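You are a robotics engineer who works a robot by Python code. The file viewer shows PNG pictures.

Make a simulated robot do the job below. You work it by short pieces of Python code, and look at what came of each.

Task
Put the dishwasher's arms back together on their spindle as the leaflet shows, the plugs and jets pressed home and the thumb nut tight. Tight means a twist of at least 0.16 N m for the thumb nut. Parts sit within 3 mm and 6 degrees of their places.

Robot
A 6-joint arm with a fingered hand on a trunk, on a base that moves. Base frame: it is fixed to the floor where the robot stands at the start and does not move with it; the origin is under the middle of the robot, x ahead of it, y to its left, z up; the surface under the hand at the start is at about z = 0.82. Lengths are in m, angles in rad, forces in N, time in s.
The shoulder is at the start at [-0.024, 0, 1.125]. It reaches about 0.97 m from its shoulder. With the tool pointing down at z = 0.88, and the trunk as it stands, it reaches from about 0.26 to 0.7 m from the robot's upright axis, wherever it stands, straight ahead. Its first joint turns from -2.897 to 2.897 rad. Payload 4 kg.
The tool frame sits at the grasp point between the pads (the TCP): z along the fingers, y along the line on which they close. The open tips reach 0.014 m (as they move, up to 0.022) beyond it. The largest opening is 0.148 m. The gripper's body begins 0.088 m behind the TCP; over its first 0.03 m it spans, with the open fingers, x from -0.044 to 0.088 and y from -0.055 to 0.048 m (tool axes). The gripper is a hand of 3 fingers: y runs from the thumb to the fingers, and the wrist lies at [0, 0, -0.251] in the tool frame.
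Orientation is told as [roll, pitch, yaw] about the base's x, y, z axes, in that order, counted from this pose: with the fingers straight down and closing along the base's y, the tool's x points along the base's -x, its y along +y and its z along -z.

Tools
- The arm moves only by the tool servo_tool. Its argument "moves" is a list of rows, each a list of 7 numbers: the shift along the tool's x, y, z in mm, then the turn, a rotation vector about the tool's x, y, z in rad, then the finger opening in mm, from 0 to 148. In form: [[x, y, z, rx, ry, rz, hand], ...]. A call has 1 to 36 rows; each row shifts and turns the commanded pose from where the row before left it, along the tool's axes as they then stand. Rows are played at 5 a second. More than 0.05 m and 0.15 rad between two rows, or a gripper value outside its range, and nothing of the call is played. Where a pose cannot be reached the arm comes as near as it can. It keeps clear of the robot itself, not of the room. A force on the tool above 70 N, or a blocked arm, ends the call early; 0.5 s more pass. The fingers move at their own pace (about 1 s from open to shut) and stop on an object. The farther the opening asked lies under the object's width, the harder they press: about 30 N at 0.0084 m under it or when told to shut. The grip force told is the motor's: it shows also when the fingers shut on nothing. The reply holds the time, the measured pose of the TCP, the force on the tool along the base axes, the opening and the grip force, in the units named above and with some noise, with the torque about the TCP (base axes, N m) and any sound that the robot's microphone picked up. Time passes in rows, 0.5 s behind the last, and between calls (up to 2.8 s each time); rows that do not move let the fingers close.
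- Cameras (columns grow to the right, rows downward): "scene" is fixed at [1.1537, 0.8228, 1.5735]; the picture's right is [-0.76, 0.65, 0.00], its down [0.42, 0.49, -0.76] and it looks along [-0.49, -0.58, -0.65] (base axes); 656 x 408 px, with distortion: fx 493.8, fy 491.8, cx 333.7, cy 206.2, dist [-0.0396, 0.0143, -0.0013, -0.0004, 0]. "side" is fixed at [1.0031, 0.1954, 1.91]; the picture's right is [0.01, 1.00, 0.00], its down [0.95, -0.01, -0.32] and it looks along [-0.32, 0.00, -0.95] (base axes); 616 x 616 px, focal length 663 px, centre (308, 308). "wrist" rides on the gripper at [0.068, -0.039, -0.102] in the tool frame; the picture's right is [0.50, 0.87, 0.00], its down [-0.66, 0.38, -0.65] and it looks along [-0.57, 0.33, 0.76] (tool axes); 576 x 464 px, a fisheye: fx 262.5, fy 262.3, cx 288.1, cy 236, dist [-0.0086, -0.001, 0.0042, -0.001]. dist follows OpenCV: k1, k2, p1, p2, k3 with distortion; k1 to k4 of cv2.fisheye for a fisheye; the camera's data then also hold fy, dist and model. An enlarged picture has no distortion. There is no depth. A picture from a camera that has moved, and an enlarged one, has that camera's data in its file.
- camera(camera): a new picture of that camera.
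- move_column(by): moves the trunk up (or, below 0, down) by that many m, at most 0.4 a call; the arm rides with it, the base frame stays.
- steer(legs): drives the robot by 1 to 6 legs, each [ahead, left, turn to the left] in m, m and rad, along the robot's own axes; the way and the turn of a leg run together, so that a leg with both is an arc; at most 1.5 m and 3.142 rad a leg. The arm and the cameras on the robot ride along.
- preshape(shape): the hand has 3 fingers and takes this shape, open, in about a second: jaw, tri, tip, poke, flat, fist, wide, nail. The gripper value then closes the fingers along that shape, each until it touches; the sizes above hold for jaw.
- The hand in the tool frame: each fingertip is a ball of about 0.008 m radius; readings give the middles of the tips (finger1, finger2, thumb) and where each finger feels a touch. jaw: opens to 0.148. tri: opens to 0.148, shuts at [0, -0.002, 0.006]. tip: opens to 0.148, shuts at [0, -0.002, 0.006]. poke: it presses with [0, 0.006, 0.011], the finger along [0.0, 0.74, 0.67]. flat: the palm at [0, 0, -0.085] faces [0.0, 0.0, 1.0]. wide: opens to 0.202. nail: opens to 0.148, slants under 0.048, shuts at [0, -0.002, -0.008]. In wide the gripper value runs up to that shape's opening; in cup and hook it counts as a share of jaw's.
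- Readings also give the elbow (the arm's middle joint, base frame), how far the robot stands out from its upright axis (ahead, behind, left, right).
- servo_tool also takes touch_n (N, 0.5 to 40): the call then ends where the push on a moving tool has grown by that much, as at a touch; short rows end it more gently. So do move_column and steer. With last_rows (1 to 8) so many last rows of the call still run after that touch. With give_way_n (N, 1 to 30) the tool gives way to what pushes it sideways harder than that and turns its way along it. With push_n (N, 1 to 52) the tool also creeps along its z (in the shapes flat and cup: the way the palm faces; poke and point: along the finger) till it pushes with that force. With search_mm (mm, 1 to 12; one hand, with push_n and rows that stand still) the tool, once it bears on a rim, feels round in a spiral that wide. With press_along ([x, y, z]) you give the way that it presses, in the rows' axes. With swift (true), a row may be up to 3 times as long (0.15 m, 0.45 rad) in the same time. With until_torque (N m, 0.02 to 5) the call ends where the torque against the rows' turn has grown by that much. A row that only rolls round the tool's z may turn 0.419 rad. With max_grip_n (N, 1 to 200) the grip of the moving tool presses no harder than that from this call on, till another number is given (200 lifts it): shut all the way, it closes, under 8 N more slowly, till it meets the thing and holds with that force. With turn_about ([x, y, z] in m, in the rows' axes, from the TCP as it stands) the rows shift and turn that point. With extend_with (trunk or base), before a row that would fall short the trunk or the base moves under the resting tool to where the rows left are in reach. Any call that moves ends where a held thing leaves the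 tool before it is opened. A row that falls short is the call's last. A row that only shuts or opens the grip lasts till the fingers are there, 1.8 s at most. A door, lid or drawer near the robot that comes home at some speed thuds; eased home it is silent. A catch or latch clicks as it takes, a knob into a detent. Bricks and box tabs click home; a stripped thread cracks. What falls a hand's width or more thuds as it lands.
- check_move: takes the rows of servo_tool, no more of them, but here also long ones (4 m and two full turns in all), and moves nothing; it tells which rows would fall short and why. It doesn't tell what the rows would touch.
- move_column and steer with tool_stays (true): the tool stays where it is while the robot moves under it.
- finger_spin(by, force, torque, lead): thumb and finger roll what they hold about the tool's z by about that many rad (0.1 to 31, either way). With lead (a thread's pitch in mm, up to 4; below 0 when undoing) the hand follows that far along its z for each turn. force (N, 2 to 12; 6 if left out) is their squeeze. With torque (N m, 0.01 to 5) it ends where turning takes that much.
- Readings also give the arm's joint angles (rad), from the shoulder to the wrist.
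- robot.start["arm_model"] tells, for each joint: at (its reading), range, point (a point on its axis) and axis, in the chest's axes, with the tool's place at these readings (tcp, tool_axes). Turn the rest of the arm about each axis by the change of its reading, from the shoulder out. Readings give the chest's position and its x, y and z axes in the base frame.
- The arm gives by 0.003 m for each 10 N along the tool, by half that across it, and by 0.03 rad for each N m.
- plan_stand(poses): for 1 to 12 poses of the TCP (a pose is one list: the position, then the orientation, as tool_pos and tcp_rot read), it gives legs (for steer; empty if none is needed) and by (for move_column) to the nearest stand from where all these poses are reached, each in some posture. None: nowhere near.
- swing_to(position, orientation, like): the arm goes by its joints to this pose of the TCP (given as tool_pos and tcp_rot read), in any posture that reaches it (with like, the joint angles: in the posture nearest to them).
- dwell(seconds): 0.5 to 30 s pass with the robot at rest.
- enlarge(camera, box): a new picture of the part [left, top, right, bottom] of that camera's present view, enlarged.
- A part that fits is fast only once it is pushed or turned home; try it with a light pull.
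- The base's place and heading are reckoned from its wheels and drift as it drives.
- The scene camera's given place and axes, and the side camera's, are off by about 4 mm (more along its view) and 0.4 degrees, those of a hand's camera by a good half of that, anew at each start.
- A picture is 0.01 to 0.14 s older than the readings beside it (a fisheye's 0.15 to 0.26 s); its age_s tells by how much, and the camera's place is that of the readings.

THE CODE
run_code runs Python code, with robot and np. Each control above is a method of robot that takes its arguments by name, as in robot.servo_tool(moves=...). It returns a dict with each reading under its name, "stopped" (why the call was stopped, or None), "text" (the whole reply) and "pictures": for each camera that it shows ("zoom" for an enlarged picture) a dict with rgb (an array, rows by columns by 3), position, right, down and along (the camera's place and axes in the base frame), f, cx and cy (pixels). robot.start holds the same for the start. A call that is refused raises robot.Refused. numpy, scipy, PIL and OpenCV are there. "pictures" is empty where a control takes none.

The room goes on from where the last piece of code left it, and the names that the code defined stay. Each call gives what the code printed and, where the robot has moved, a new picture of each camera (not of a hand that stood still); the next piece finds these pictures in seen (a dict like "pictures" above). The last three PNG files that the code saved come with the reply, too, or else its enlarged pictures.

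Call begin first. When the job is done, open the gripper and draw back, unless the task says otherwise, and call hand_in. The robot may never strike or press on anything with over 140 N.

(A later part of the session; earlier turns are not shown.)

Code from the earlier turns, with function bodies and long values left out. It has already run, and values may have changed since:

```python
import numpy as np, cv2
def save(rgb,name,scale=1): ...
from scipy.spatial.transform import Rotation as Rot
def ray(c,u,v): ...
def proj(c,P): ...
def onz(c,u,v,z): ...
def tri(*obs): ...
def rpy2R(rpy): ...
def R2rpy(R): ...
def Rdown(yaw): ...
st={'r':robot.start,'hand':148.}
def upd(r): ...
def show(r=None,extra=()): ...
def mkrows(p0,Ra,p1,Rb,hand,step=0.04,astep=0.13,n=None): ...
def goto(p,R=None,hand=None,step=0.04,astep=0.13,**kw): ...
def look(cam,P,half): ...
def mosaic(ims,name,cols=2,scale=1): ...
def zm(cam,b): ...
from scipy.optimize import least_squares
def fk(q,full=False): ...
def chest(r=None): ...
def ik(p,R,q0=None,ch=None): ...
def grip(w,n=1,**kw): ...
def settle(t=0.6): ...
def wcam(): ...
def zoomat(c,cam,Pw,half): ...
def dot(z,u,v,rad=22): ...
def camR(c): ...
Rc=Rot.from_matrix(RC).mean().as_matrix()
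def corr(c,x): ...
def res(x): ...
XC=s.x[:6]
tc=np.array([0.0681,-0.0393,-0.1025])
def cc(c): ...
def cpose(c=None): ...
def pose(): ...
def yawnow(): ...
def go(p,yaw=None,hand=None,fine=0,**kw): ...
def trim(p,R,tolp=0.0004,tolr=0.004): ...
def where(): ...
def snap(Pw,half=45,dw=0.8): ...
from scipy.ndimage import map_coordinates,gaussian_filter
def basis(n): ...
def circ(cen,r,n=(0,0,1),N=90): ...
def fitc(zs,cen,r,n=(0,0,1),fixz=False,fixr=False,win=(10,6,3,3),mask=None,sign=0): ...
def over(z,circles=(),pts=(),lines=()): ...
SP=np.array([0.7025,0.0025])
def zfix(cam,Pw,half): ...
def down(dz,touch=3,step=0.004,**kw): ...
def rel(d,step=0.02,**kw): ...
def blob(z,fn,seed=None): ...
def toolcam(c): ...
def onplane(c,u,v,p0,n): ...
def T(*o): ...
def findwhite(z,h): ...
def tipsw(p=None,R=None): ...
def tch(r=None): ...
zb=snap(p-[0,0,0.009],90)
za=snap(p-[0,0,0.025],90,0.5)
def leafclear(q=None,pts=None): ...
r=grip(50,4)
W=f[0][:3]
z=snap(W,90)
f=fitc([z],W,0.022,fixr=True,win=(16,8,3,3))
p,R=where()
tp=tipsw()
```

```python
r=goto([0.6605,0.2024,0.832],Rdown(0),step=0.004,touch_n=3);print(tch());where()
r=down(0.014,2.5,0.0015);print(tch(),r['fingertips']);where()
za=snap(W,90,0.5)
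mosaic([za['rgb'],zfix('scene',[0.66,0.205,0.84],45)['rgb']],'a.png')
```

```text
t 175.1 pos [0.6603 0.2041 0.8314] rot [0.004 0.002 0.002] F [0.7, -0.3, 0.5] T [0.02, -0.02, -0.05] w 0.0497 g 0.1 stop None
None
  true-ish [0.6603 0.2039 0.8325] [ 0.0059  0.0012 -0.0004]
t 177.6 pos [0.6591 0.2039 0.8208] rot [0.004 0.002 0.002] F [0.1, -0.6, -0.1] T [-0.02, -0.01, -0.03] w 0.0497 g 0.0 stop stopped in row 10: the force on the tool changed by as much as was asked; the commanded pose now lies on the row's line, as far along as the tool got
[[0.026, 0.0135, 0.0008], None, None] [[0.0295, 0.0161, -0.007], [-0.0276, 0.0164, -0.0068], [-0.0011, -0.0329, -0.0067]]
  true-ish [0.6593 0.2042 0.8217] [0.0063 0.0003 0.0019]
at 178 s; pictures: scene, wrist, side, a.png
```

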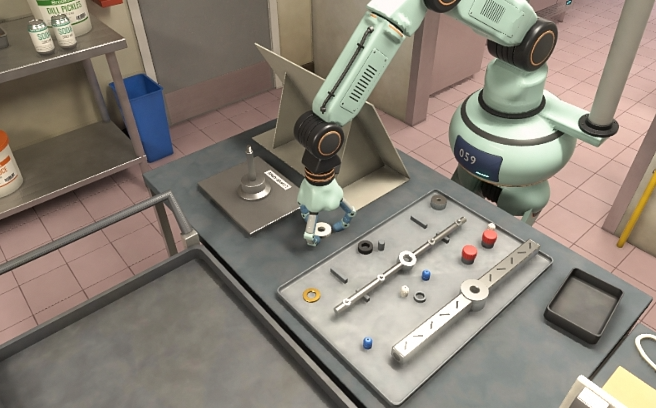

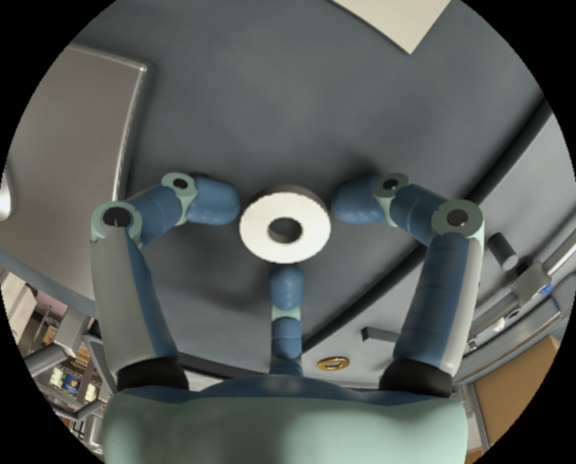

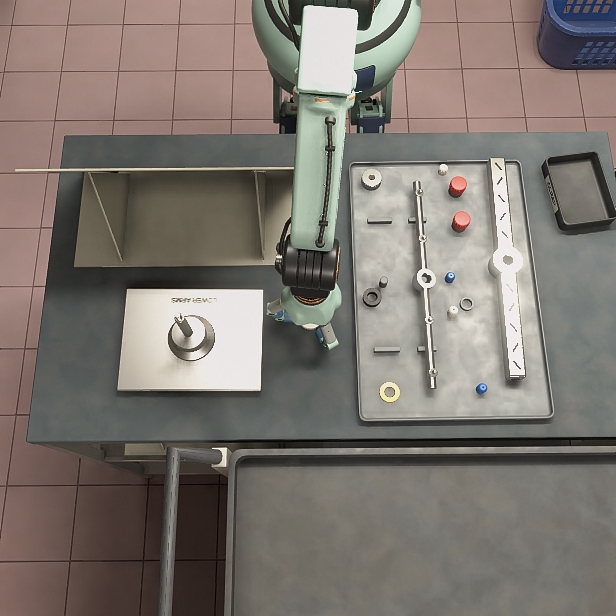

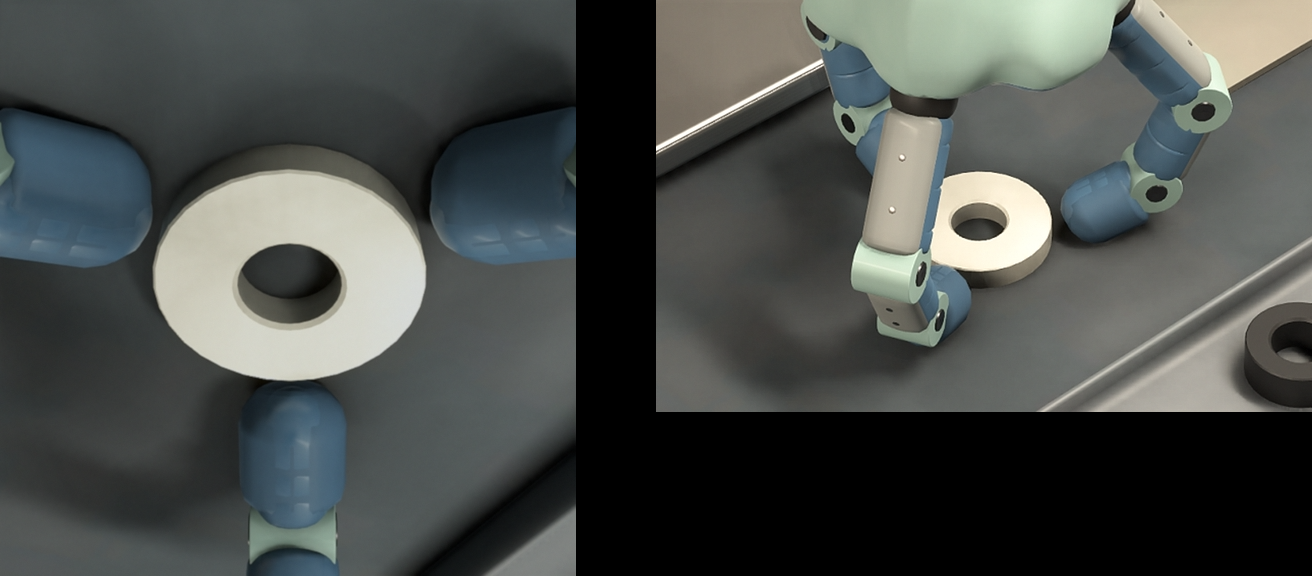

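```python
r=grip(46,2);show();print(tch(),r['fingertips'])
r=grip(46,3,push_n=3);show();print(tch(),r['fingertips'])
r=grip(0,3,max_grip_n=7,push_n=3);show();print(tch(),r['fingertips'])
r=rel([0,0,0.024],step=0.006);print(tch(),r['fingertips'])
p,R=pose()
zb=snap(p,90)
mosaic([zb['rgb'],zfix('scene',[0.66,0.205,0.85],45)['rgb']],'a.png');show();print(tch())
```

```text
t 179.0 pos [0.6591 0.2039 0.8208] rot [0.004 0.001 0.002] F [-0.2, 0.4, 0.4] T [-0.01, 0.02, 0.03] w 0.0469 g 0.0 stop None
None [[0.0256, 0.0164, -0.0074], [-0.0264, 0.0161, -0.008], [-0.0003, -0.0313, -0.0074]]
t 179.9 pos [0.6583 0.2045 0.8201] rot [0.004 0.001 0.002] F [0.8, 0.8, 4.2] T [0.01, -0.01, -0.04] w 0.0478 g 0.1 stop None
[[0.0237, 0.0106, -0.0005], [-0.0241, 0.012, 0.0002], [0.0006, -0.0294, -0.0007]] [[0.0256, 0.0164, -0.0074], [-0.027, 0.015, -0.0087], [-0.0003, -0.0313, -0.0074]]
t 180.9 pos [0.6591 0.2032 0.8195] rot [0.003 0.001 0.002] F [-0.4, -0.1, 1.7] T [-0.02, 0.0, 0.0] w 0.0399 g 7.2 stop None
[[0.0181, 0.0109, -0.0079], [-0.0178, 0.0097, -0.0083], [-0.0008, -0.0221, -0.0078]] [[0.0232, 0.0137, -0.0084], [-0.0228, 0.0129, -0.0093], [0.0, -0.0269, -0.0083]]
t 182.3 pos [0.6598 0.2022 0.8444] rot [0.004 0.001 0.002] F [0.7, 0.2, -0.8] T [-0.04, -0.02, 0.0] w 0.0398 g 7.3 stop None
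[[0.0178, 0.0103, -0.0078], [-0.0177, 0.0109, -0.0082], [-0.0005, -0.0208, -0.0095]] [[0.0232, 0.0137, -0.0084], [-0.0228, 0.0129, -0.0093], [0.0, -0.0269, -0.0083]]
t 183.1 pos [0.6599 0.2023 0.8441] rot [0.004 0.001 0.002] F [-0.6, -0.3, 0.3] T [-0.01, -0.03, -0.01] w 0.0398 g 7.1 stop None
[[0.0182, 0.0113, -0.0085], [-0.0179, 0.0104, -0.008], [-0.0003, -0.0202, -0.0089]]
at 183 s; pictures: scene, wrist, side, a.png
```

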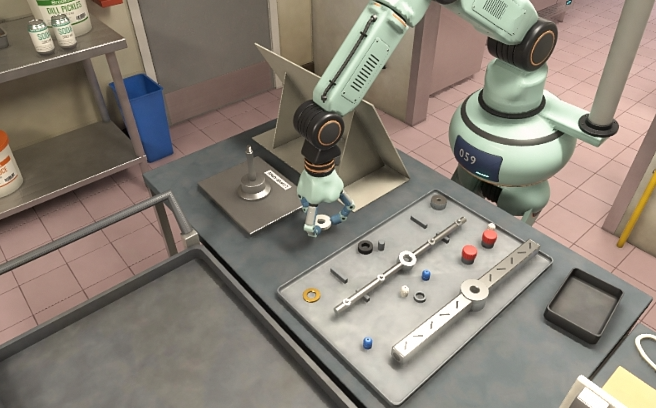

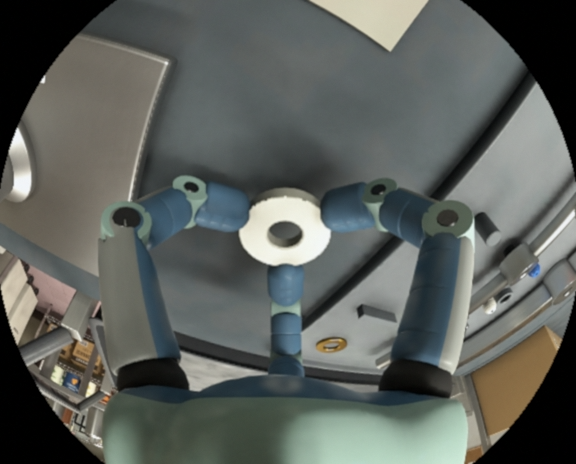

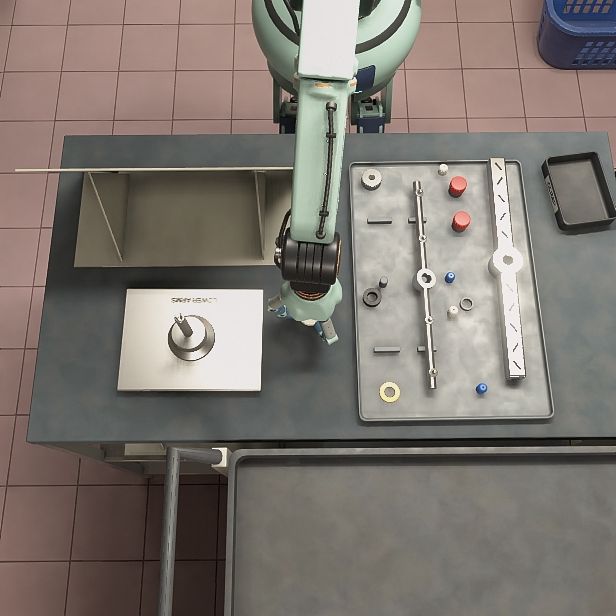

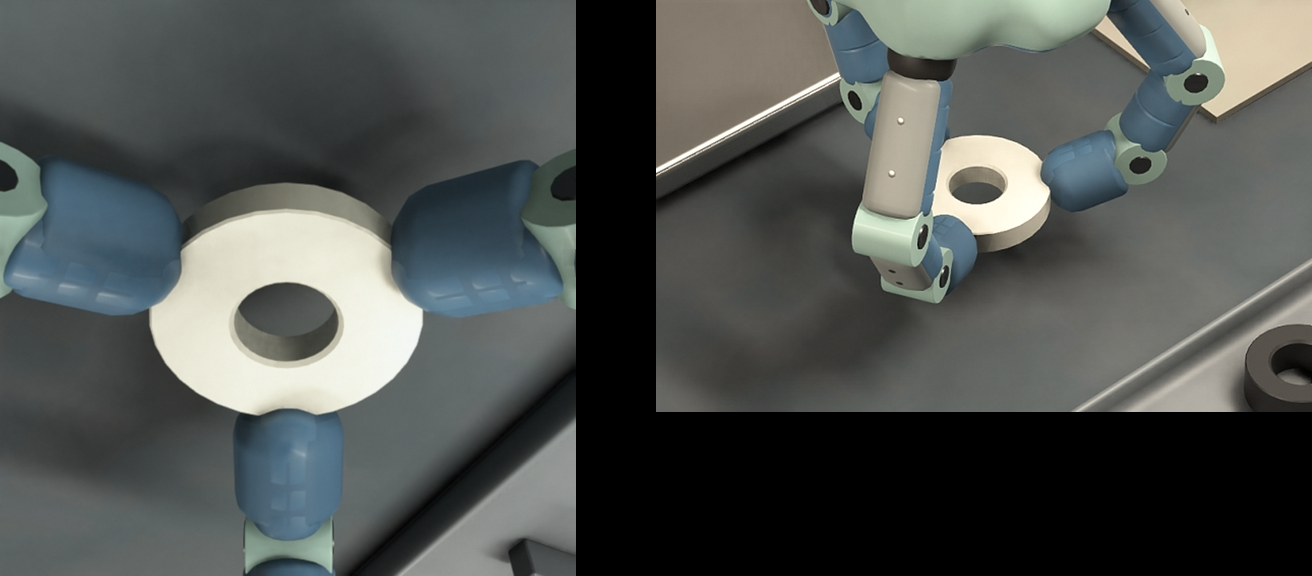

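```python
def tz(z):
    # zoom picture (corrected, base frame) -> the same picture in the tool frame
    d=dict(z);d['position']=tc.copy();d['right'],d['down'],d['along']=Rc.T
    return corr(d,XC)
def snapt(pt,half=70,dw=0.6):
    if dw: settle(dw)
    c=wcam();p,R=cpose(c);z=zoomat(cc(c),'wrist',p+R@np.array(pt),half);z=cc(z);return z,tz(z),p,R
fh=fitc([tz(zb)],[0,0,-0.008],0.022,fixr=True,win=(16,8,3,3));print('in hand',fh)
go([0.68,0.18,1.03],-0.4,step=0.02)
go([SP[0],SP[1],1.03],-0.5,step=0.02)
go([SP[0],SP[1],1.018],-0.5,step=0.006,fine=1)
z,zt,p,R=snapt([0,0,0.03],80)
fh=fitc([zt],fh[0][:3],0.022,fixr=True);print('in hand',fh,p)
f1=fitc([z],[*SP,0.963],0.004,fixz=True,fixr=True);f2=fitc([z],[*SP,0.8687],0.0275,fixz=True);print(f1,f2)
save(over(z,[f1[0],f2[0],np.r_[p+R@fh[0][:3],0.022]]),'a.png',1.5);print(tch(),leafclear())
```

```text
in hand (array([-0.0006, -0.0001, -0.0077,  0.022 ]), 0.26)
t 185.6 pos [0.6817 0.1796 1.0308] rot [ 0.002 -0.009 -0.399] F [-0.8, 0.1, -0.4] T [0.0, 0.01, 0.01] w 0.0389 g 6.3 stop None
t 187.8 pos [0.7002 0.002  1.0291] rot [-0.005  0.004 -0.497] F [0.5, 0.9, -0.5] T [0.0, 0.02, 0.02] w 0.0389 g 6.6 stop None
t 188.8 pos [0.7033 0.0043 1.0173] rot [ 0.001  0.    -0.498] F [-0.7, -0.3, -0.9] T [-0.02, 0.03, 0.0] w 0.0389 g 7.3 stop None
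in hand (array([-0.0011,  0.0005, -0.0067,  0.022 ]), 1.29) [0.7006 0.0031 1.0178]
(array([0.7007, 0.003 , 0.963 , 0.004 ]), 0.9) (array([0.7012, 0.0035, 0.8687, 0.0274]), 0.26)
[[0.019, 0.0112, -0.0083], [-0.0174, 0.0111, -0.008], [-0.0002, -0.0214, -0.0093]] [0.271 0.223]
at 190 s; pictures: scene, wrist, side, a.png
```

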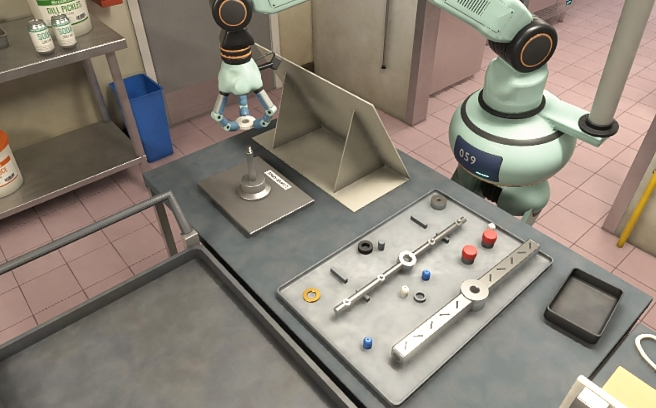

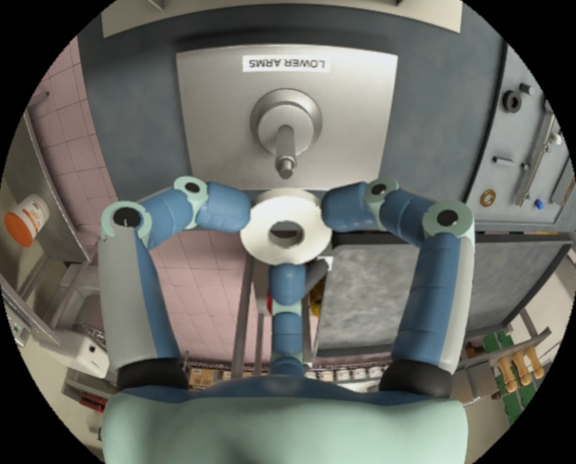

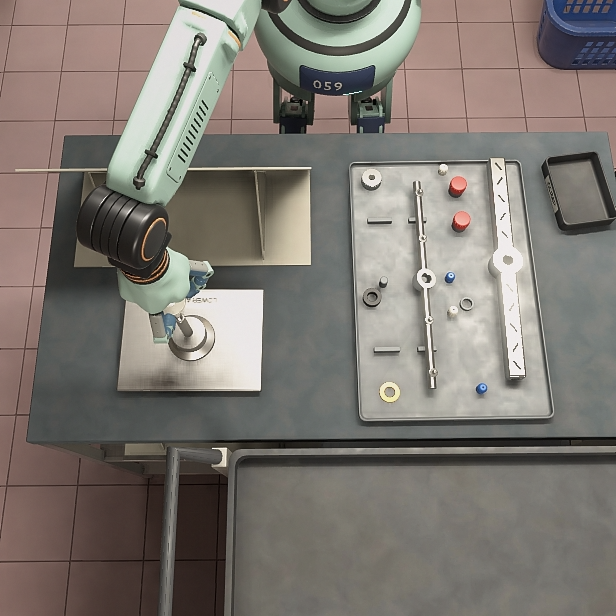

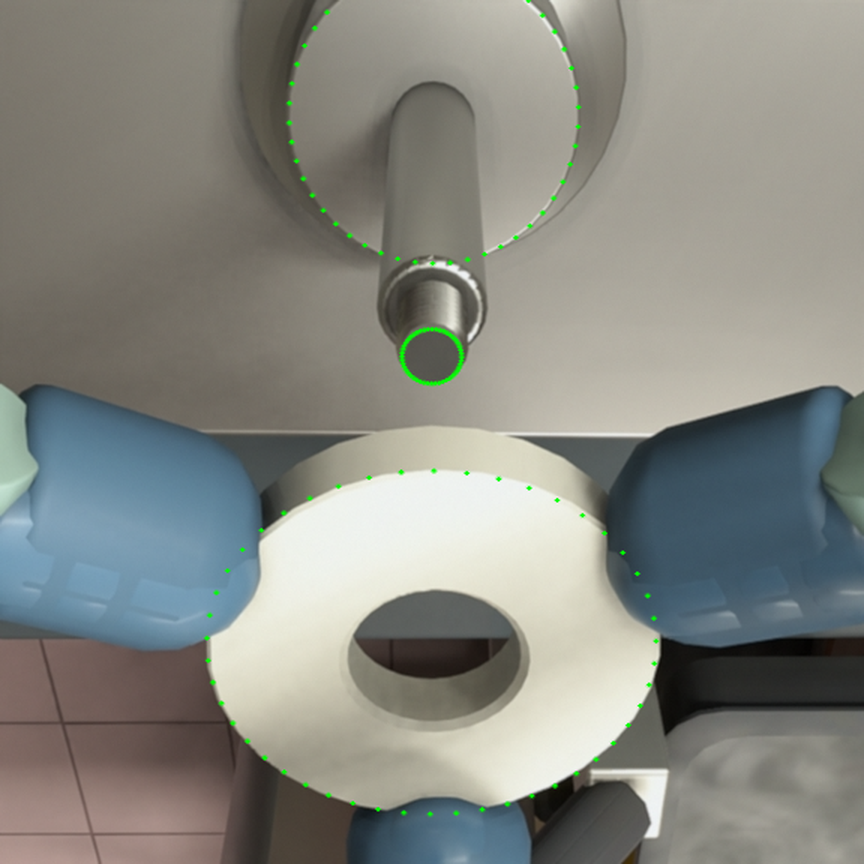

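```python
def fitc3(zs,cen,r,n=(0,0,1),win=(8,4,3),mask=None,sign=0):
    # circle of known radius with free tilt
    x=np.r_[cen,0,0].astype(float);n0=np.array(n,float);a0,b0=basis(n0)
    def C(y):
        return (Rot.from_rotvec(y[3]*a0+y[4]*b0).apply(circ([0,0,0],r,n0))+y[:3])
    ims=[gaussian_filter(z['rgb'].astype(float),(0.8,0.8,0)) for z in zs]
    for w in win:
        data=[]
        for z,im in zip(zs,ims):
            a=proj(z,C(x));t=np.roll(a,-1,0)-np.roll(a,1,0);nn=np.c_[t[:,1],-t[:,0]];nn/=np.linalg.norm(nn,axis=1)[:,None]
            nn*=np.sign(((a-a.mean(0))*nn).sum(1))[:,None]
            s=np.arange(-w-1,w+1.01,0.25);pts=a[:,None]+s[None,:,None]*nn[:,None]
            val=np.stack([map_coordinates(im[...,k],[pts[...,1],pts[...,0]],order=1,mode='nearest') for k in range(3)],-1)
            dv=val[:,8:]-val[:,:-8];g=np.linalg.norm(dv,axis=2) if sign==0 else np.maximum(sign*dv.sum(2)/1.7,0)
            k=g.argmax(1);gm=g.max(1);ss=s[4:-4][k];wt=np.clip(gm/25,0,1)*(gm>6)
            # drop points that lie on the blue fingers
            vv=np.concatenate([val[np.arange(len(k)),np.clip(k-2,0,None)][:,None],val[np.arange(len(k)),np.clip(k+10,None,val.shape[1]-1)][:,None]],1)
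            wt=wt*~(((vv[...,2]-vv[...,0])>28).any(1))
            data.append((z,a+ss[:,None]*nn,nn,wt))
        def f(y): return np.r_[np.concatenate([(((proj(z,C(y))-e)*nn).sum(1))*wt for z,e,nn,wt in data]),y[3:]*1.0]
        x=least_squares(f,x,loss='cauchy',f_scale=1.0,x_scale=[1e-3]*3+[0.05]*2).x
    e=f(x)[:-2];nn=Rot.from_rotvec(x[3]*a0+x[4]*b0).apply(n0)
    return np.r_[x[:3],r],nn,round(float(np.median(np.abs(e[e!=0]))),2),int((e!=0).sum())
f3=fitc3([zt],fh[0][:3],0.022);print(f3)
hc=f3[0][:3]
tgt=np.r_[0.701,0.0033,0]-R@hc*[1,1,0]
r=goto([tgt[0],tgt[1],0.975],Rdown(-0.5),step=0.008)
r=goto([tgt[0],tgt[1],0.956],Rdown(-0.5),step=0.004,touch_n=2)
z,zt,p,R=snapt([0,0,0.0],70);f3=fitc3([zt],hc,0.022);print(f3,p,p+R@f3[0][:3])
f1=fitc([z],[0.701,0.0033,0.963],0.004,fixz=True,fixr=True);print(f1)
mosaic([over(z,[f1[0],(np.r_[p+R@f3[0][:3],0.022],R@f3[1])]),zfix('scene',[*SP,0.96],40)['rgb']],'a.png')
```

```text
(array([-0.0004,  0.0005, -0.0073,  0.022 ]), array([-0.0066, -0.0341,  0.9994]), 0.23, 69)
t 192.0 pos [0.7029 0.0031 0.9759] rot [-0.002 -0.006 -0.502] F [-0.2, -0.1, -0.5] T [-0.03, -0.02, 0.0] w 0.0384 g 6.7 stop None
t 193.3 pos [0.7003 0.0034 0.956 ] rot [-0.001  0.003 -0.501] F [-0.3, 0.0, 0.0] T [0.01, -0.02, 0.01] w 0.0386 g 6.5 stop None
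(array([-0.0005,  0.0004, -0.0069,  0.022 ]), array([-0.0201, -0.0223,  0.9995]), 0.24, 69) [0.6995 0.0031 0.9559] [0.7001 0.0033 0.9627]
(array([0.7009, 0.002 , 0.963 , 0.004 ]), 0.43)
at 194 s; pictures: scene, wrist, side, a.png
```

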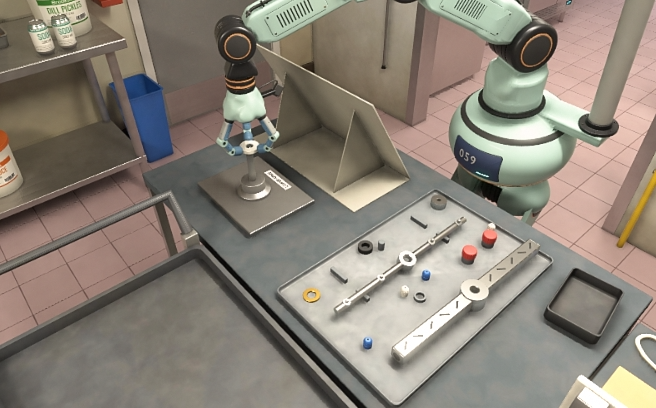

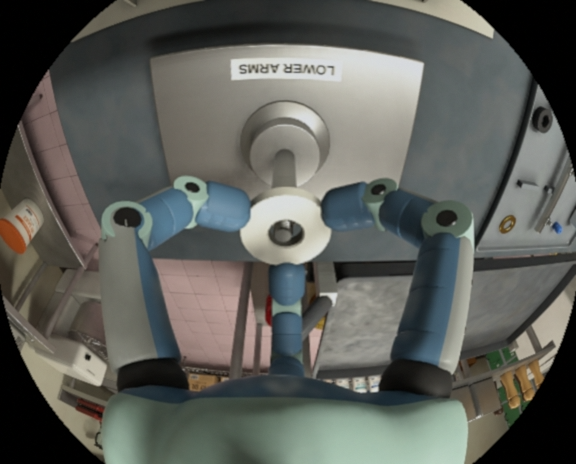

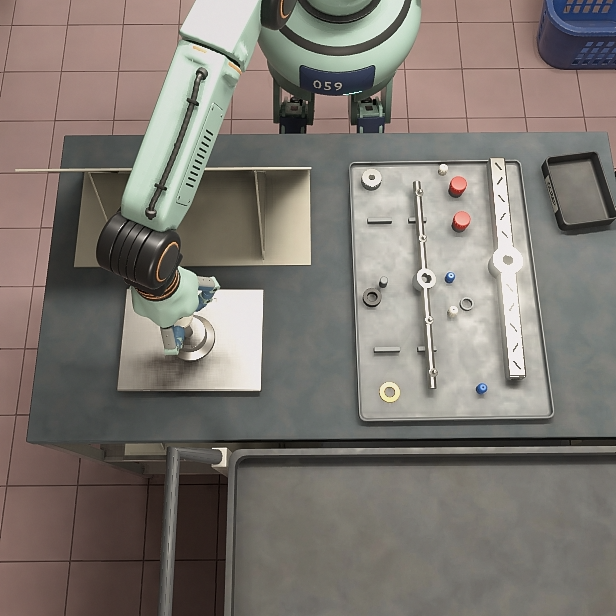

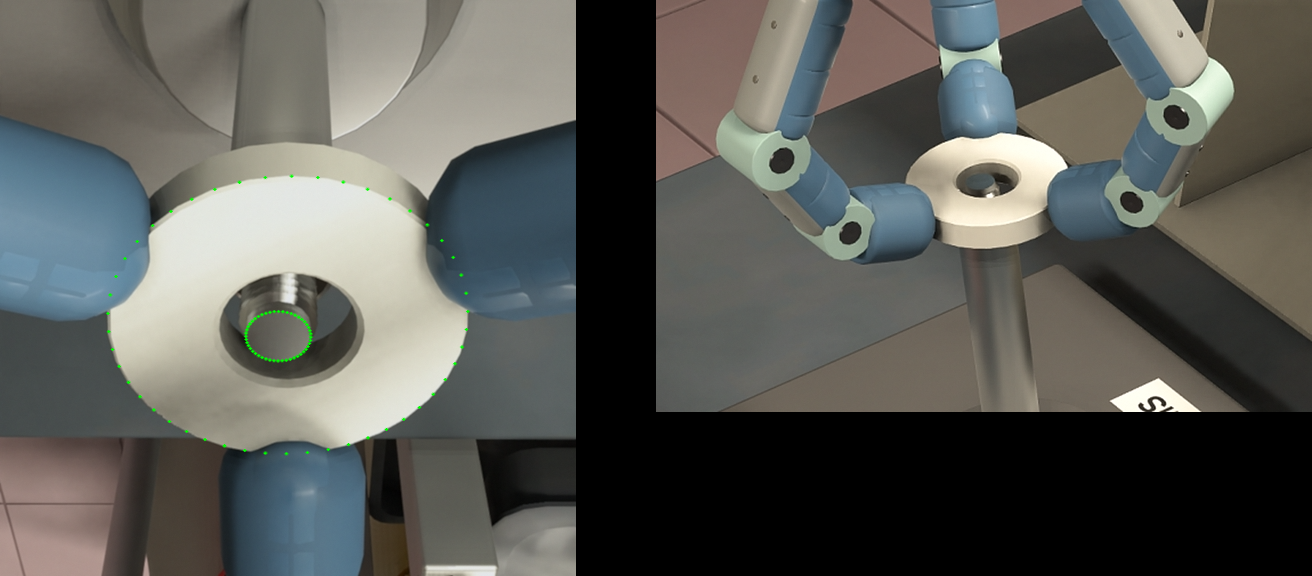

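```python
def mv(d,n=1,**kw):
    # shift of the commanded pose by d (base axes), no turn
    p,R=pose();row=[*(R.T@np.array(d,float)*1000/n),0,0,0,st['hand']]
    rows=[[float(x) for x in row]]*n
    r=upd(robot.servo_tool(moves=rows,**kw));show(r);return r
mv([0.0008,-0.0013,-0.002],2)
z,zt,p,R=snapt([0,0,0.0],70);f3=fitc3([zt],hc,0.022);f1=fitc([z],f1[0][:3],0.004,fixz=True,fixr=True);d=f1[0][:3]-(p+R@f3[0][:3]);print(d,p)
mv([d[0]*0.7,d[1]*0.7,-0.002],2)
r=mv([0,0,-0.018],12,touch_n=3);print(tch())
z,zt,p,R=snapt([0,0,0.0],70);f3=fitc3([zt],hc,0.022);print(f3,p)
mosaic([z['rgb'],zfix('scene',[*SP,0.94],40)['rgb']],'a.png')
```

```text
t 194.7 pos [0.6996 0.0022 0.954 ] rot [-0.001  0.003 -0.501] F [-0.4, 0.0, -0.4] T [0.04, 0.0, 0.0] w 0.0386 g 6.2 stop None
[-0.0014  0.0005  0.0017] [0.7014 0.0014 0.9544]
t 196.0 pos [0.6995 0.0019 0.952 ] rot [-0.001  0.001 -0.501] F [-0.7, -0.5, -1.4] T [0.03, -0.02, 0.01] w 0.0386 g 6.6 stop None
t 197.9 pos [0.6995 0.0025 0.9471] rot [-0.001  0.001 -0.501] F [-0.1, 0.0, 1.2] T [0.0, -0.01, -0.02] w 0.0388 g 7.0 stop stopped in row 7: the force on the tool changed by as much as was asked; the commanded pose now lies on the row's line, as far along as the tool got
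[[0.0187, 0.0118, -0.0073], [-0.0181, 0.0109, -0.0094], [0.0, -0.0205, -0.0078]]
(array([-0.0004,  0.0003, -0.0075,  0.022 ]), array([-0.0435,  0.0054,  0.999 ]), 0.26, 70) [0.7    0.0018 0.9476]
at 198 s; pictures: scene, wrist, side, a.png
```

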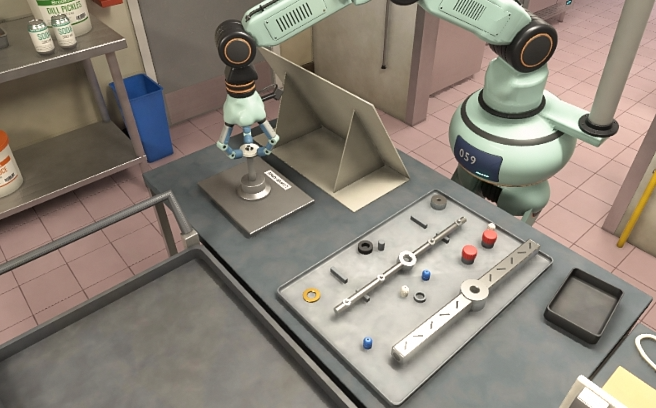

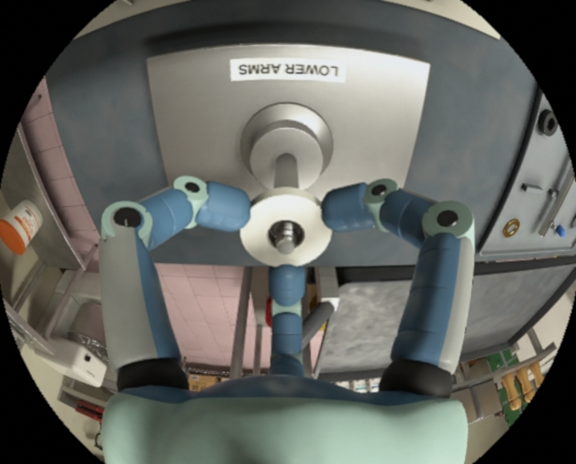

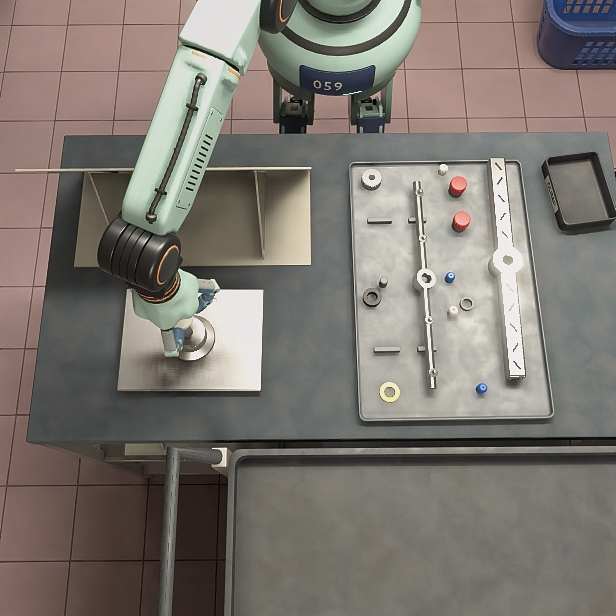

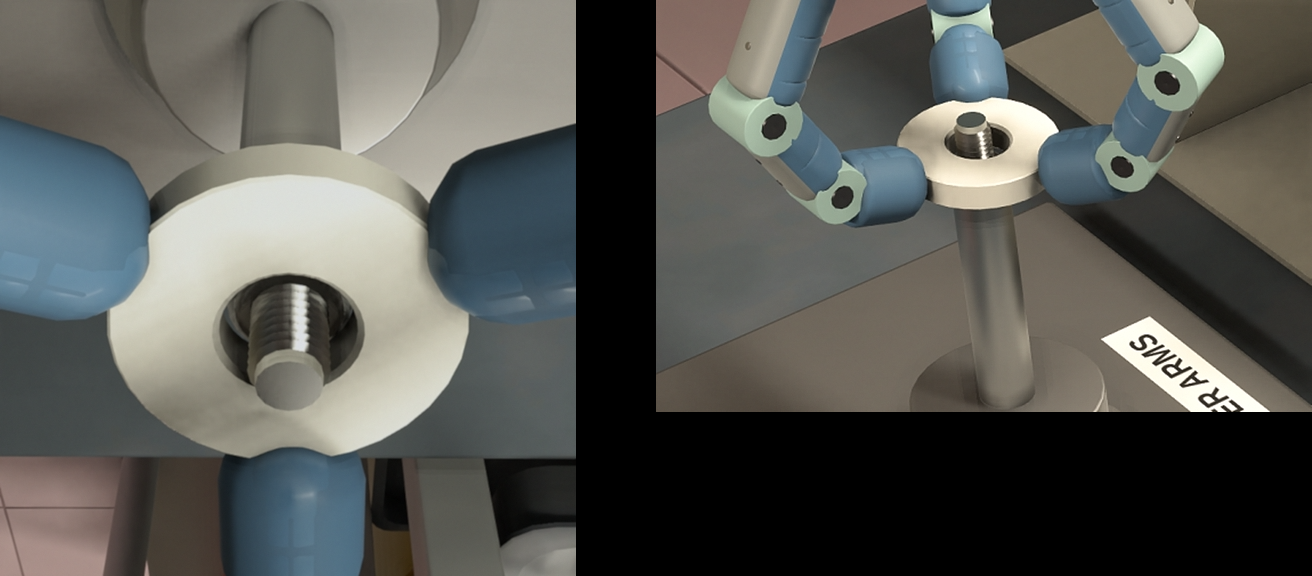

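```python
zs=zfix('scene',[*SP,0.96],20)
wc=p+R@f3[0][:3];print('washer',wc,R@f3[1])
g=onz(z,289,385,0.963);f1=fitc([z],g,0.004,fixz=True);print(g,f1)
fi=fitc3([z],wc,0.0094,n=R@f3[1]);print(fi)
def shaft(z,zr,r=0.008,x0=None,win=8):
    # vertical cylinder: lateral offset from its two outline edges
    o=np.array(z['position']);x0=np.array(x0);im=gaussian_filter(z['rgb'].astype(float).mean(2),0.8)
    dv=x0-o[:2];dv/=np.linalg.norm(dv);lat=np.array([-dv[1],dv[0]]);s=np.arange(-0.012,0.012,0.00005);prof=0
    for h in np.linspace(*zr,12):
        q=proj(z,np.c_[x0+s[:,None]*lat,np.full(len(s),h)]);prof=prof+np.gradient(map_coordinates(im,[q[:,1],q[:,0]],order=1))
    a=np.abs(prof);L=s[s<-0.005][a[s<-0.005].argmax()];Rr=s[s>0.005][a[s>0.005].argmax()]
    return x0+lat*(L+Rr)/2,Rr-L
print(shaft(z,(0.88,0.895),x0=wc[:2]))
mosaic([over(z,[f1[0],(fi[0],fi[1])]),zs['rgb']],'a.png',scale=1.3)
print(settle(1.5)['text'])
```

```text
washer [0.7004 0.0019 0.9552] [ 0.0385 -0.0168 -0.9991]
[0.7018 0.0021 0.963 ] (array([0.701 , 0.0019, 0.963 , 0.0047]), 1.28)
(array([0.7029, 0.0021, 0.9529, 0.0094]), array([ 0.0477, -0.0438, -0.9979]), 0.47, 78)
(array([0.7004, 0.0021]), np.float64(0.015749999999999906))
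clock: 200.0
tool_pos: [0.6995, 0.0025, 0.947]
tcp_rot: [-0.001, 0.003, -0.501]
wrist_force: [0.0, -0.5, 1.3]
mean force: [0.03, -0.07, 1.25]
wrist_torque: [0.02, -0.03, 0.01]
width: 0.039
gripper_force: 6.8
shape: nail
fingertips: [[0.0229, 0.0146, -0.0092], [-0.0228, 0.0138, -0.0092], [0.0003, -0.0267, -0.0078]]
touch: [[0.0176, 0.0114, -0.0062], [-0.0183, 0.0113, -0.0085], [0.0, -0.0212, -0.008]]
joint angles: [0.4, 0.855, 0.0, 1.011, 0.054, 1.157, -1.484]
elbow: [0.3944, 0.1356, 1.3028]
trunk travel left (down, up): [-0.275, 0.042]
robot x, y, heading: [0.1103, 0.2522, 0.001]
stands out: [0.665, 0.278, 0.33, 0.324]
chest position: [0.0568, 0.2513, 1.1287]
chest axes: [[0.9912, 0.0057, -0.1322], [-0.0058, 1.0, 0.0], [0.1322, 0.0008, 0.9912]]
at 200 s; pictures: scene, wrist, side, a.png
```

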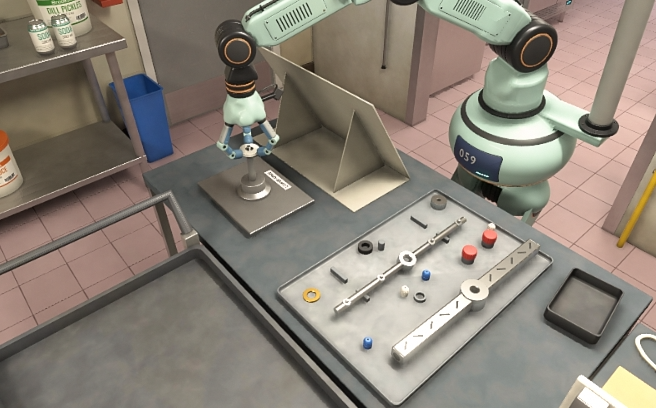

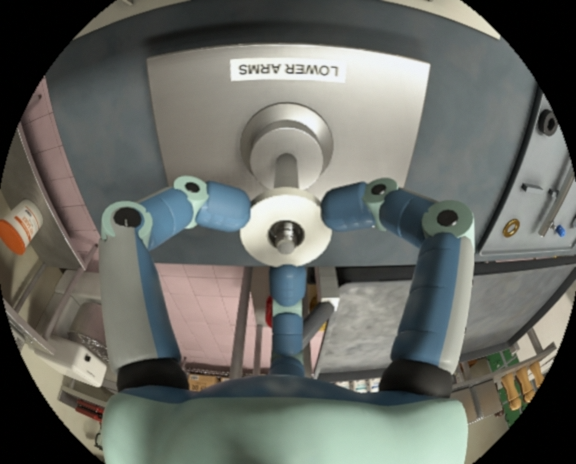

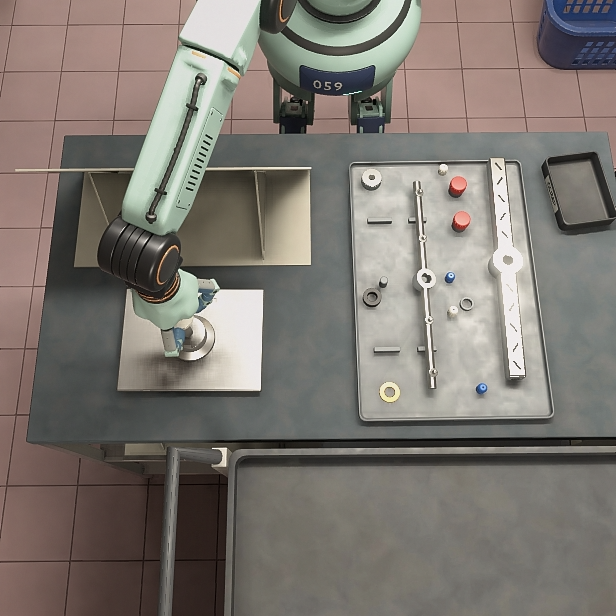

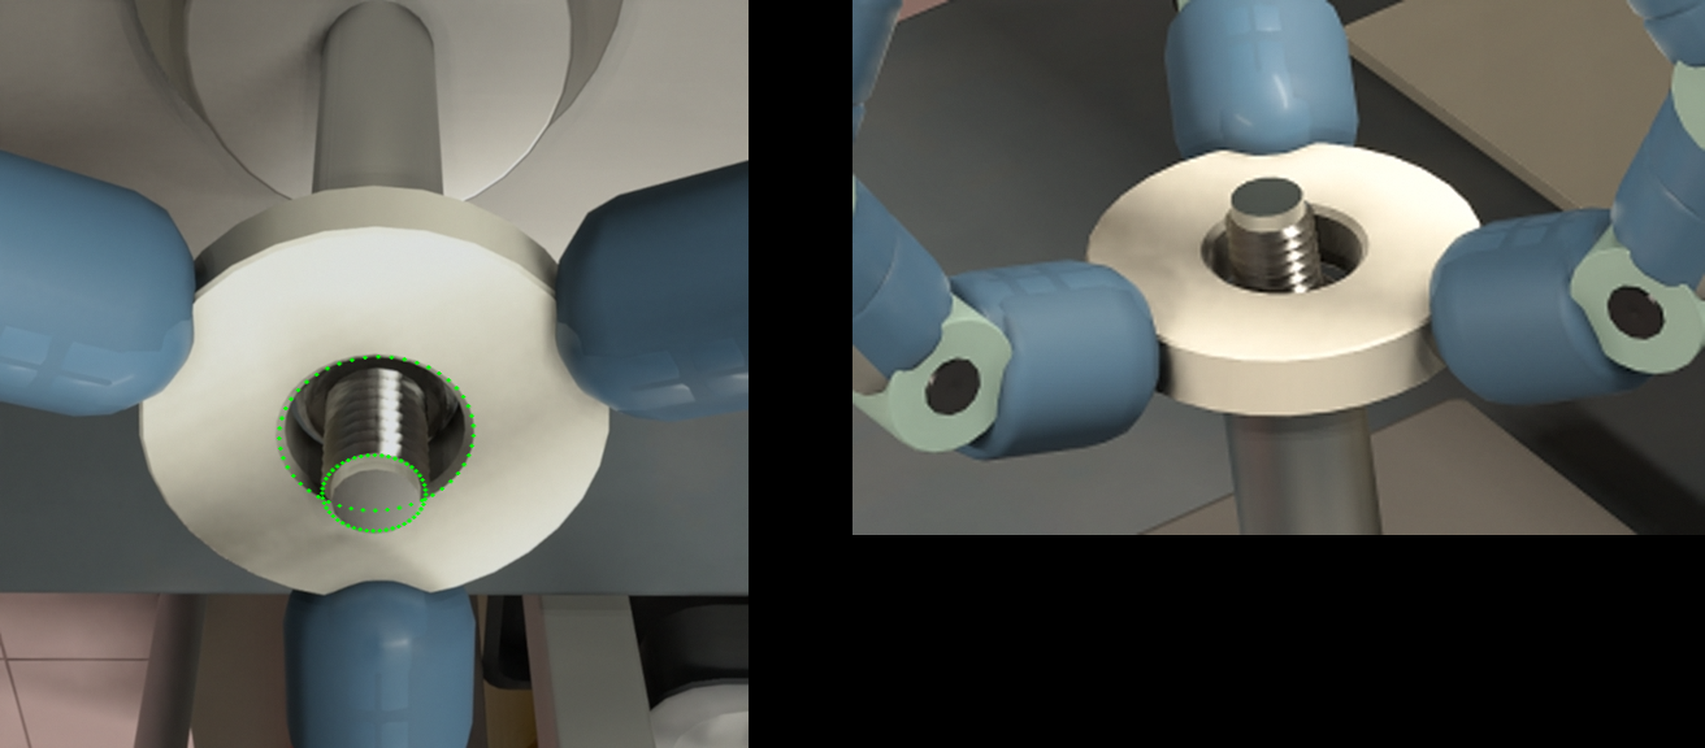

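```python
mv([0.0013,0,0.001],2);where()
r=mv([0,0,-0.012],8,touch_n=3);print(tch())
z,zt,p,R=snapt([0,0,0.0],70);f3=fitc3([zt],hc,0.022);print(f3,p)
mosaic([z['rgb'],zfix('scene',[*SP,0.95],30)['rgb']],'a.png');print(st['r']['mean force'])
```

```text
t 200.6 pos [0.7011 0.0041 0.9474] rot [-0.001  0.003 -0.501] F [-0.3, 0.2, -0.3] T [-0.01, 0.0, 0.0] w 0.0386 g 6.6 stop None
  true-ish [0.7014 0.002  0.948 ] [-0.0018  0.0039 -0.4997]
t 202.7 pos [0.7    0.0034 0.9331] rot [-0.001  0.003 -0.501] F [-0.1, 0.2, 0.2] T [0.05, -0.01, 0.0] w 0.0384 g 6.7 stop None
[[0.0182, 0.0118, -0.0067], [-0.0179, 0.0114, -0.0076], [-0.0011, -0.0209, -0.008]]
(array([-0.0009,  0.0009, -0.0065,  0.022 ]), array([ 0.014 , -0.0389,  0.9991]), 0.24, 67) [0.7017 0.0023 0.9352]
[0.39, 0.06, -0.25]
at 203 s; pictures: scene, wrist, side, a.png
```

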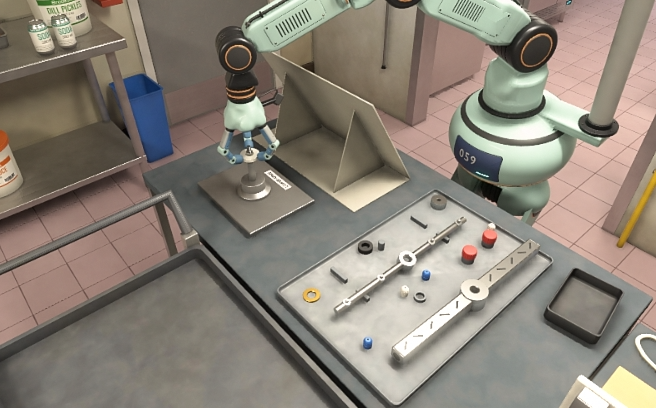

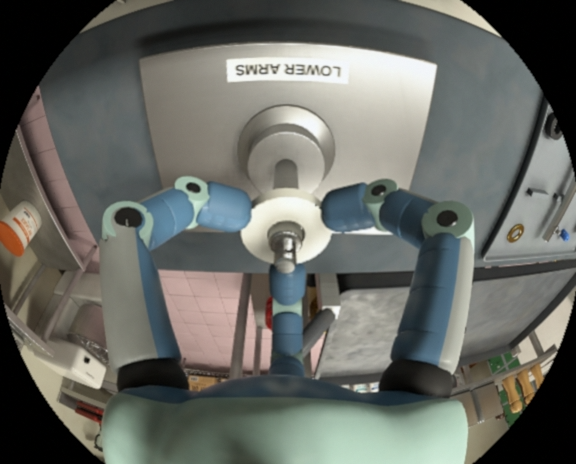

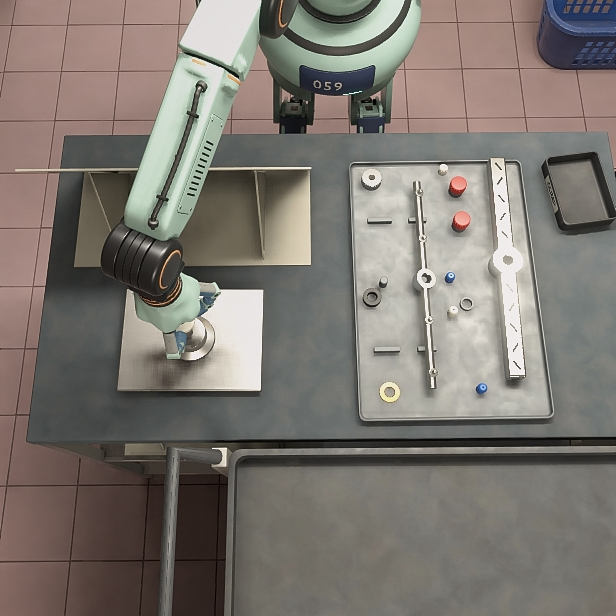

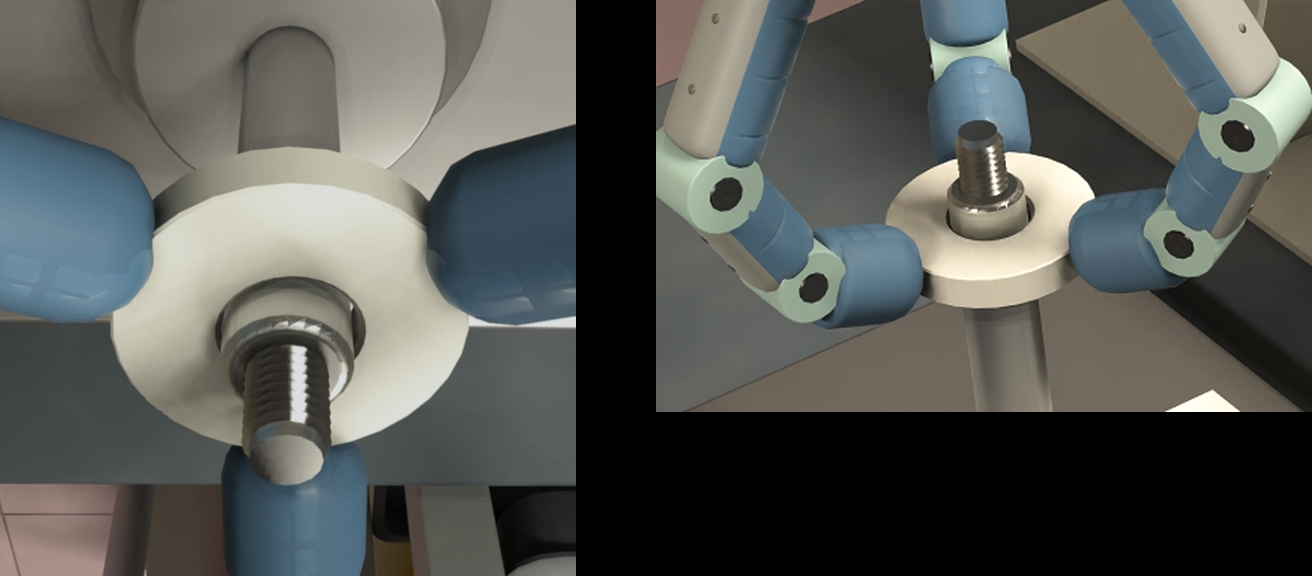

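```python
r=mv([0,0,-0.051],17,touch_n=3);print(tch());p,R=where();print(leafclear())
a=zfix('scene',[*SP,0.91],45)['rgb']
if p[2]<0.895:
    r=grip(62,3);print(r['text'])
    r=mv([0,0,0.12],10)
    z=snap([*SP,0.89],60)
    fw=fitc([z],[*SP,0.876],0.022,fixr=True);print(fw)
    mosaic([a,over(z,[fw[0]]),zfix('scene',[*SP,0.90],35)['rgb']],'a.png',cols=3)
```

```text
t 206.1 pos [0.7007 0.0032 0.9051] rot [-0.001  0.003 -0.501] F [1.3, -0.1, -0.9] T [0.02, 0.0, 0.0] w 0.0388 g 7.1 stop stopped in row 12: the force on the tool changed by as much as was asked; the commanded pose now lies on the row's line, as far along as the tool got
[[0.0183, 0.0117, -0.0074], [-0.0171, 0.0115, -0.0068], [0.0005, -0.0211, -0.0083]]
  true-ish [0.7018 0.0028 0.906 ] [-0.0022  0.0042 -0.5002]
[0.228 0.148]
at 206 s; pictures: scene, wrist, side, 522_zoom.png
```

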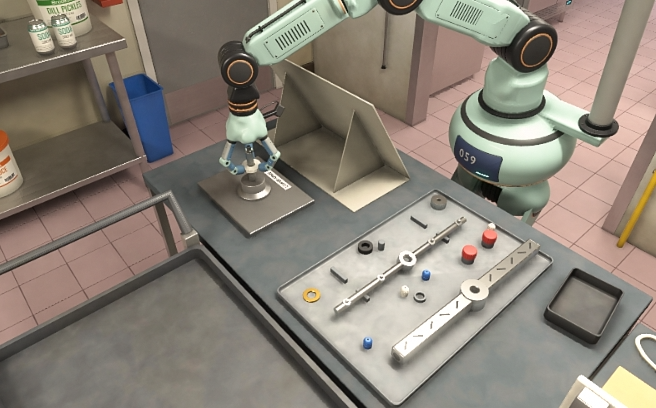

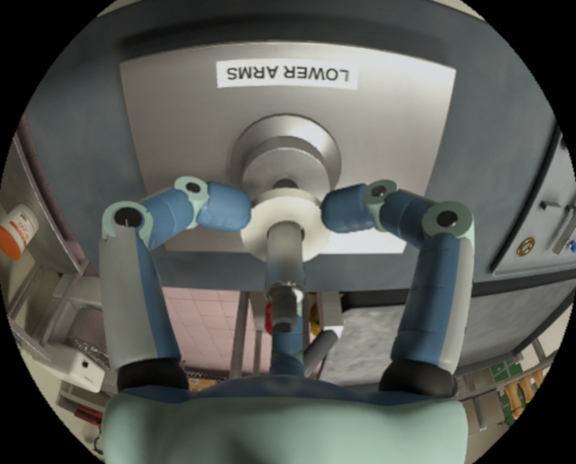

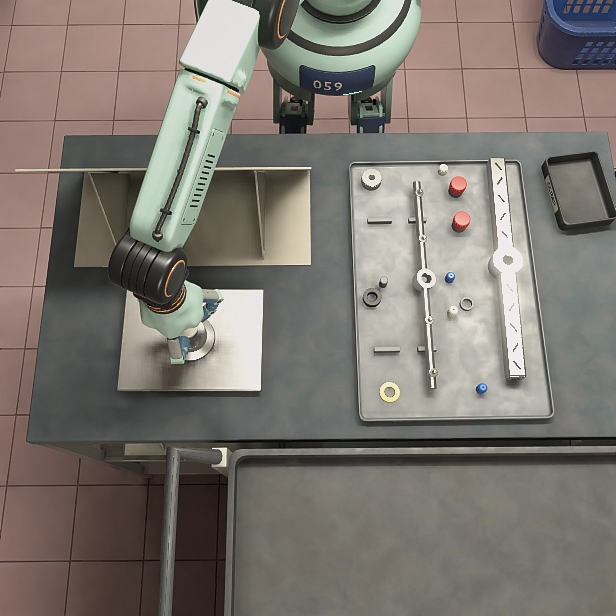

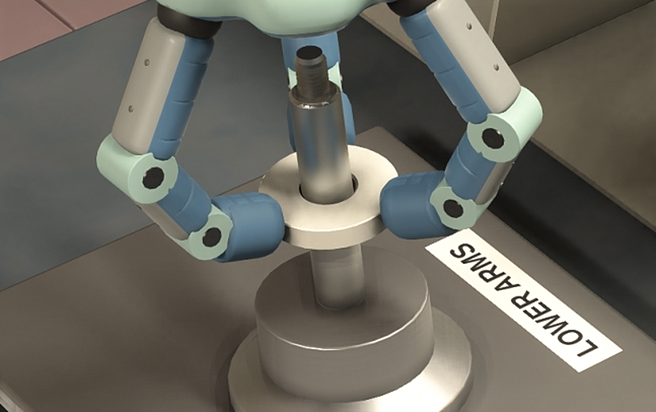

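```python
r=mv([0.0007,0,-0.022],11,touch_n=4);print(tch());p,R=where();print(leafclear())
a=zfix('scene',[*SP,0.91],45)['rgb']
if p[2]<0.895:
    r=grip(62,3);print(r['text'])
    r=mv([0,0,0.12],10)
    z=snap([*SP,0.89],60)
    fw=fitc([z],[*SP,0.876],0.022,fixr=True);print(fw)
    mosaic([a,over(z,[fw[0]]),zfix('scene',[*SP,0.90],35)['rgb']],'a.png',cols=3)
```

```text
t 208.7 pos [0.7028 0.0014 0.8837] rot [-0.001  0.003 -0.501] F [0.3, 0.2, -0.1] T [0.02, 0.01, 0.0] w 0.0387 g 7.3 stop None
[[0.0193, 0.0107, -0.0065], [-0.0187, 0.0124, -0.007], [0.0005, -0.0212, -0.008]]
  true-ish [0.7012 0.0007 0.8836] [-0.0021  0.0035 -0.502 ]
[0.215 0.134]
clock: 210.4
tool_pos: [0.7006, 0.0026, 0.8835]
tcp_rot: [-0.001, 0.003, -0.501]
wrist_force: [-0.3, 0.8, -0.9]
mean force: [-0.11, 0.15, 0.21]
wrist_torque: [0.0, 0.0, 0.01]
width: 0.0619
gripper_force: 0.1
shape: nail
fingertips: [[0.0339, 0.0193, -0.0003], [-0.0331, 0.0204, -0.0004], [0.0001, -0.0374, 0.0001]]
joint angles: [0.394, 0.942, 0.0, 1.026, 0.056, 1.056, -1.484]
elbow: [0.4118, 0.1273, 1.2723]
joints allow a turn about the tool's z of: [4.363, -1.396]
trunk travel left (down, up): [-0.275, 0.042]
robot x, y, heading: [0.1103, 0.2522, 0.001]
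stands out: [0.668, 0.278, 0.33, 0.329]
chest position: [0.0568, 0.2513, 1.1287]
chest axes: [[0.9912, 0.0057, -0.1322], [-0.0058, 1.0, 0.0], [0.1322, 0.0008, 0.9912]]
t 212.8 pos [0.7016 0.0023 1.0044] rot [-0.001  0.001 -0.501] F [-0.1, 1.1, 0.6] T [-0.02, 0.01, 0.0] w 0.0619 g 0.1 stop None
(array([0.7024, 0.0026, 0.8767, 0.022 ]), 0.23)
at 214 s; pictures: scene, wrist, side, a.png
```

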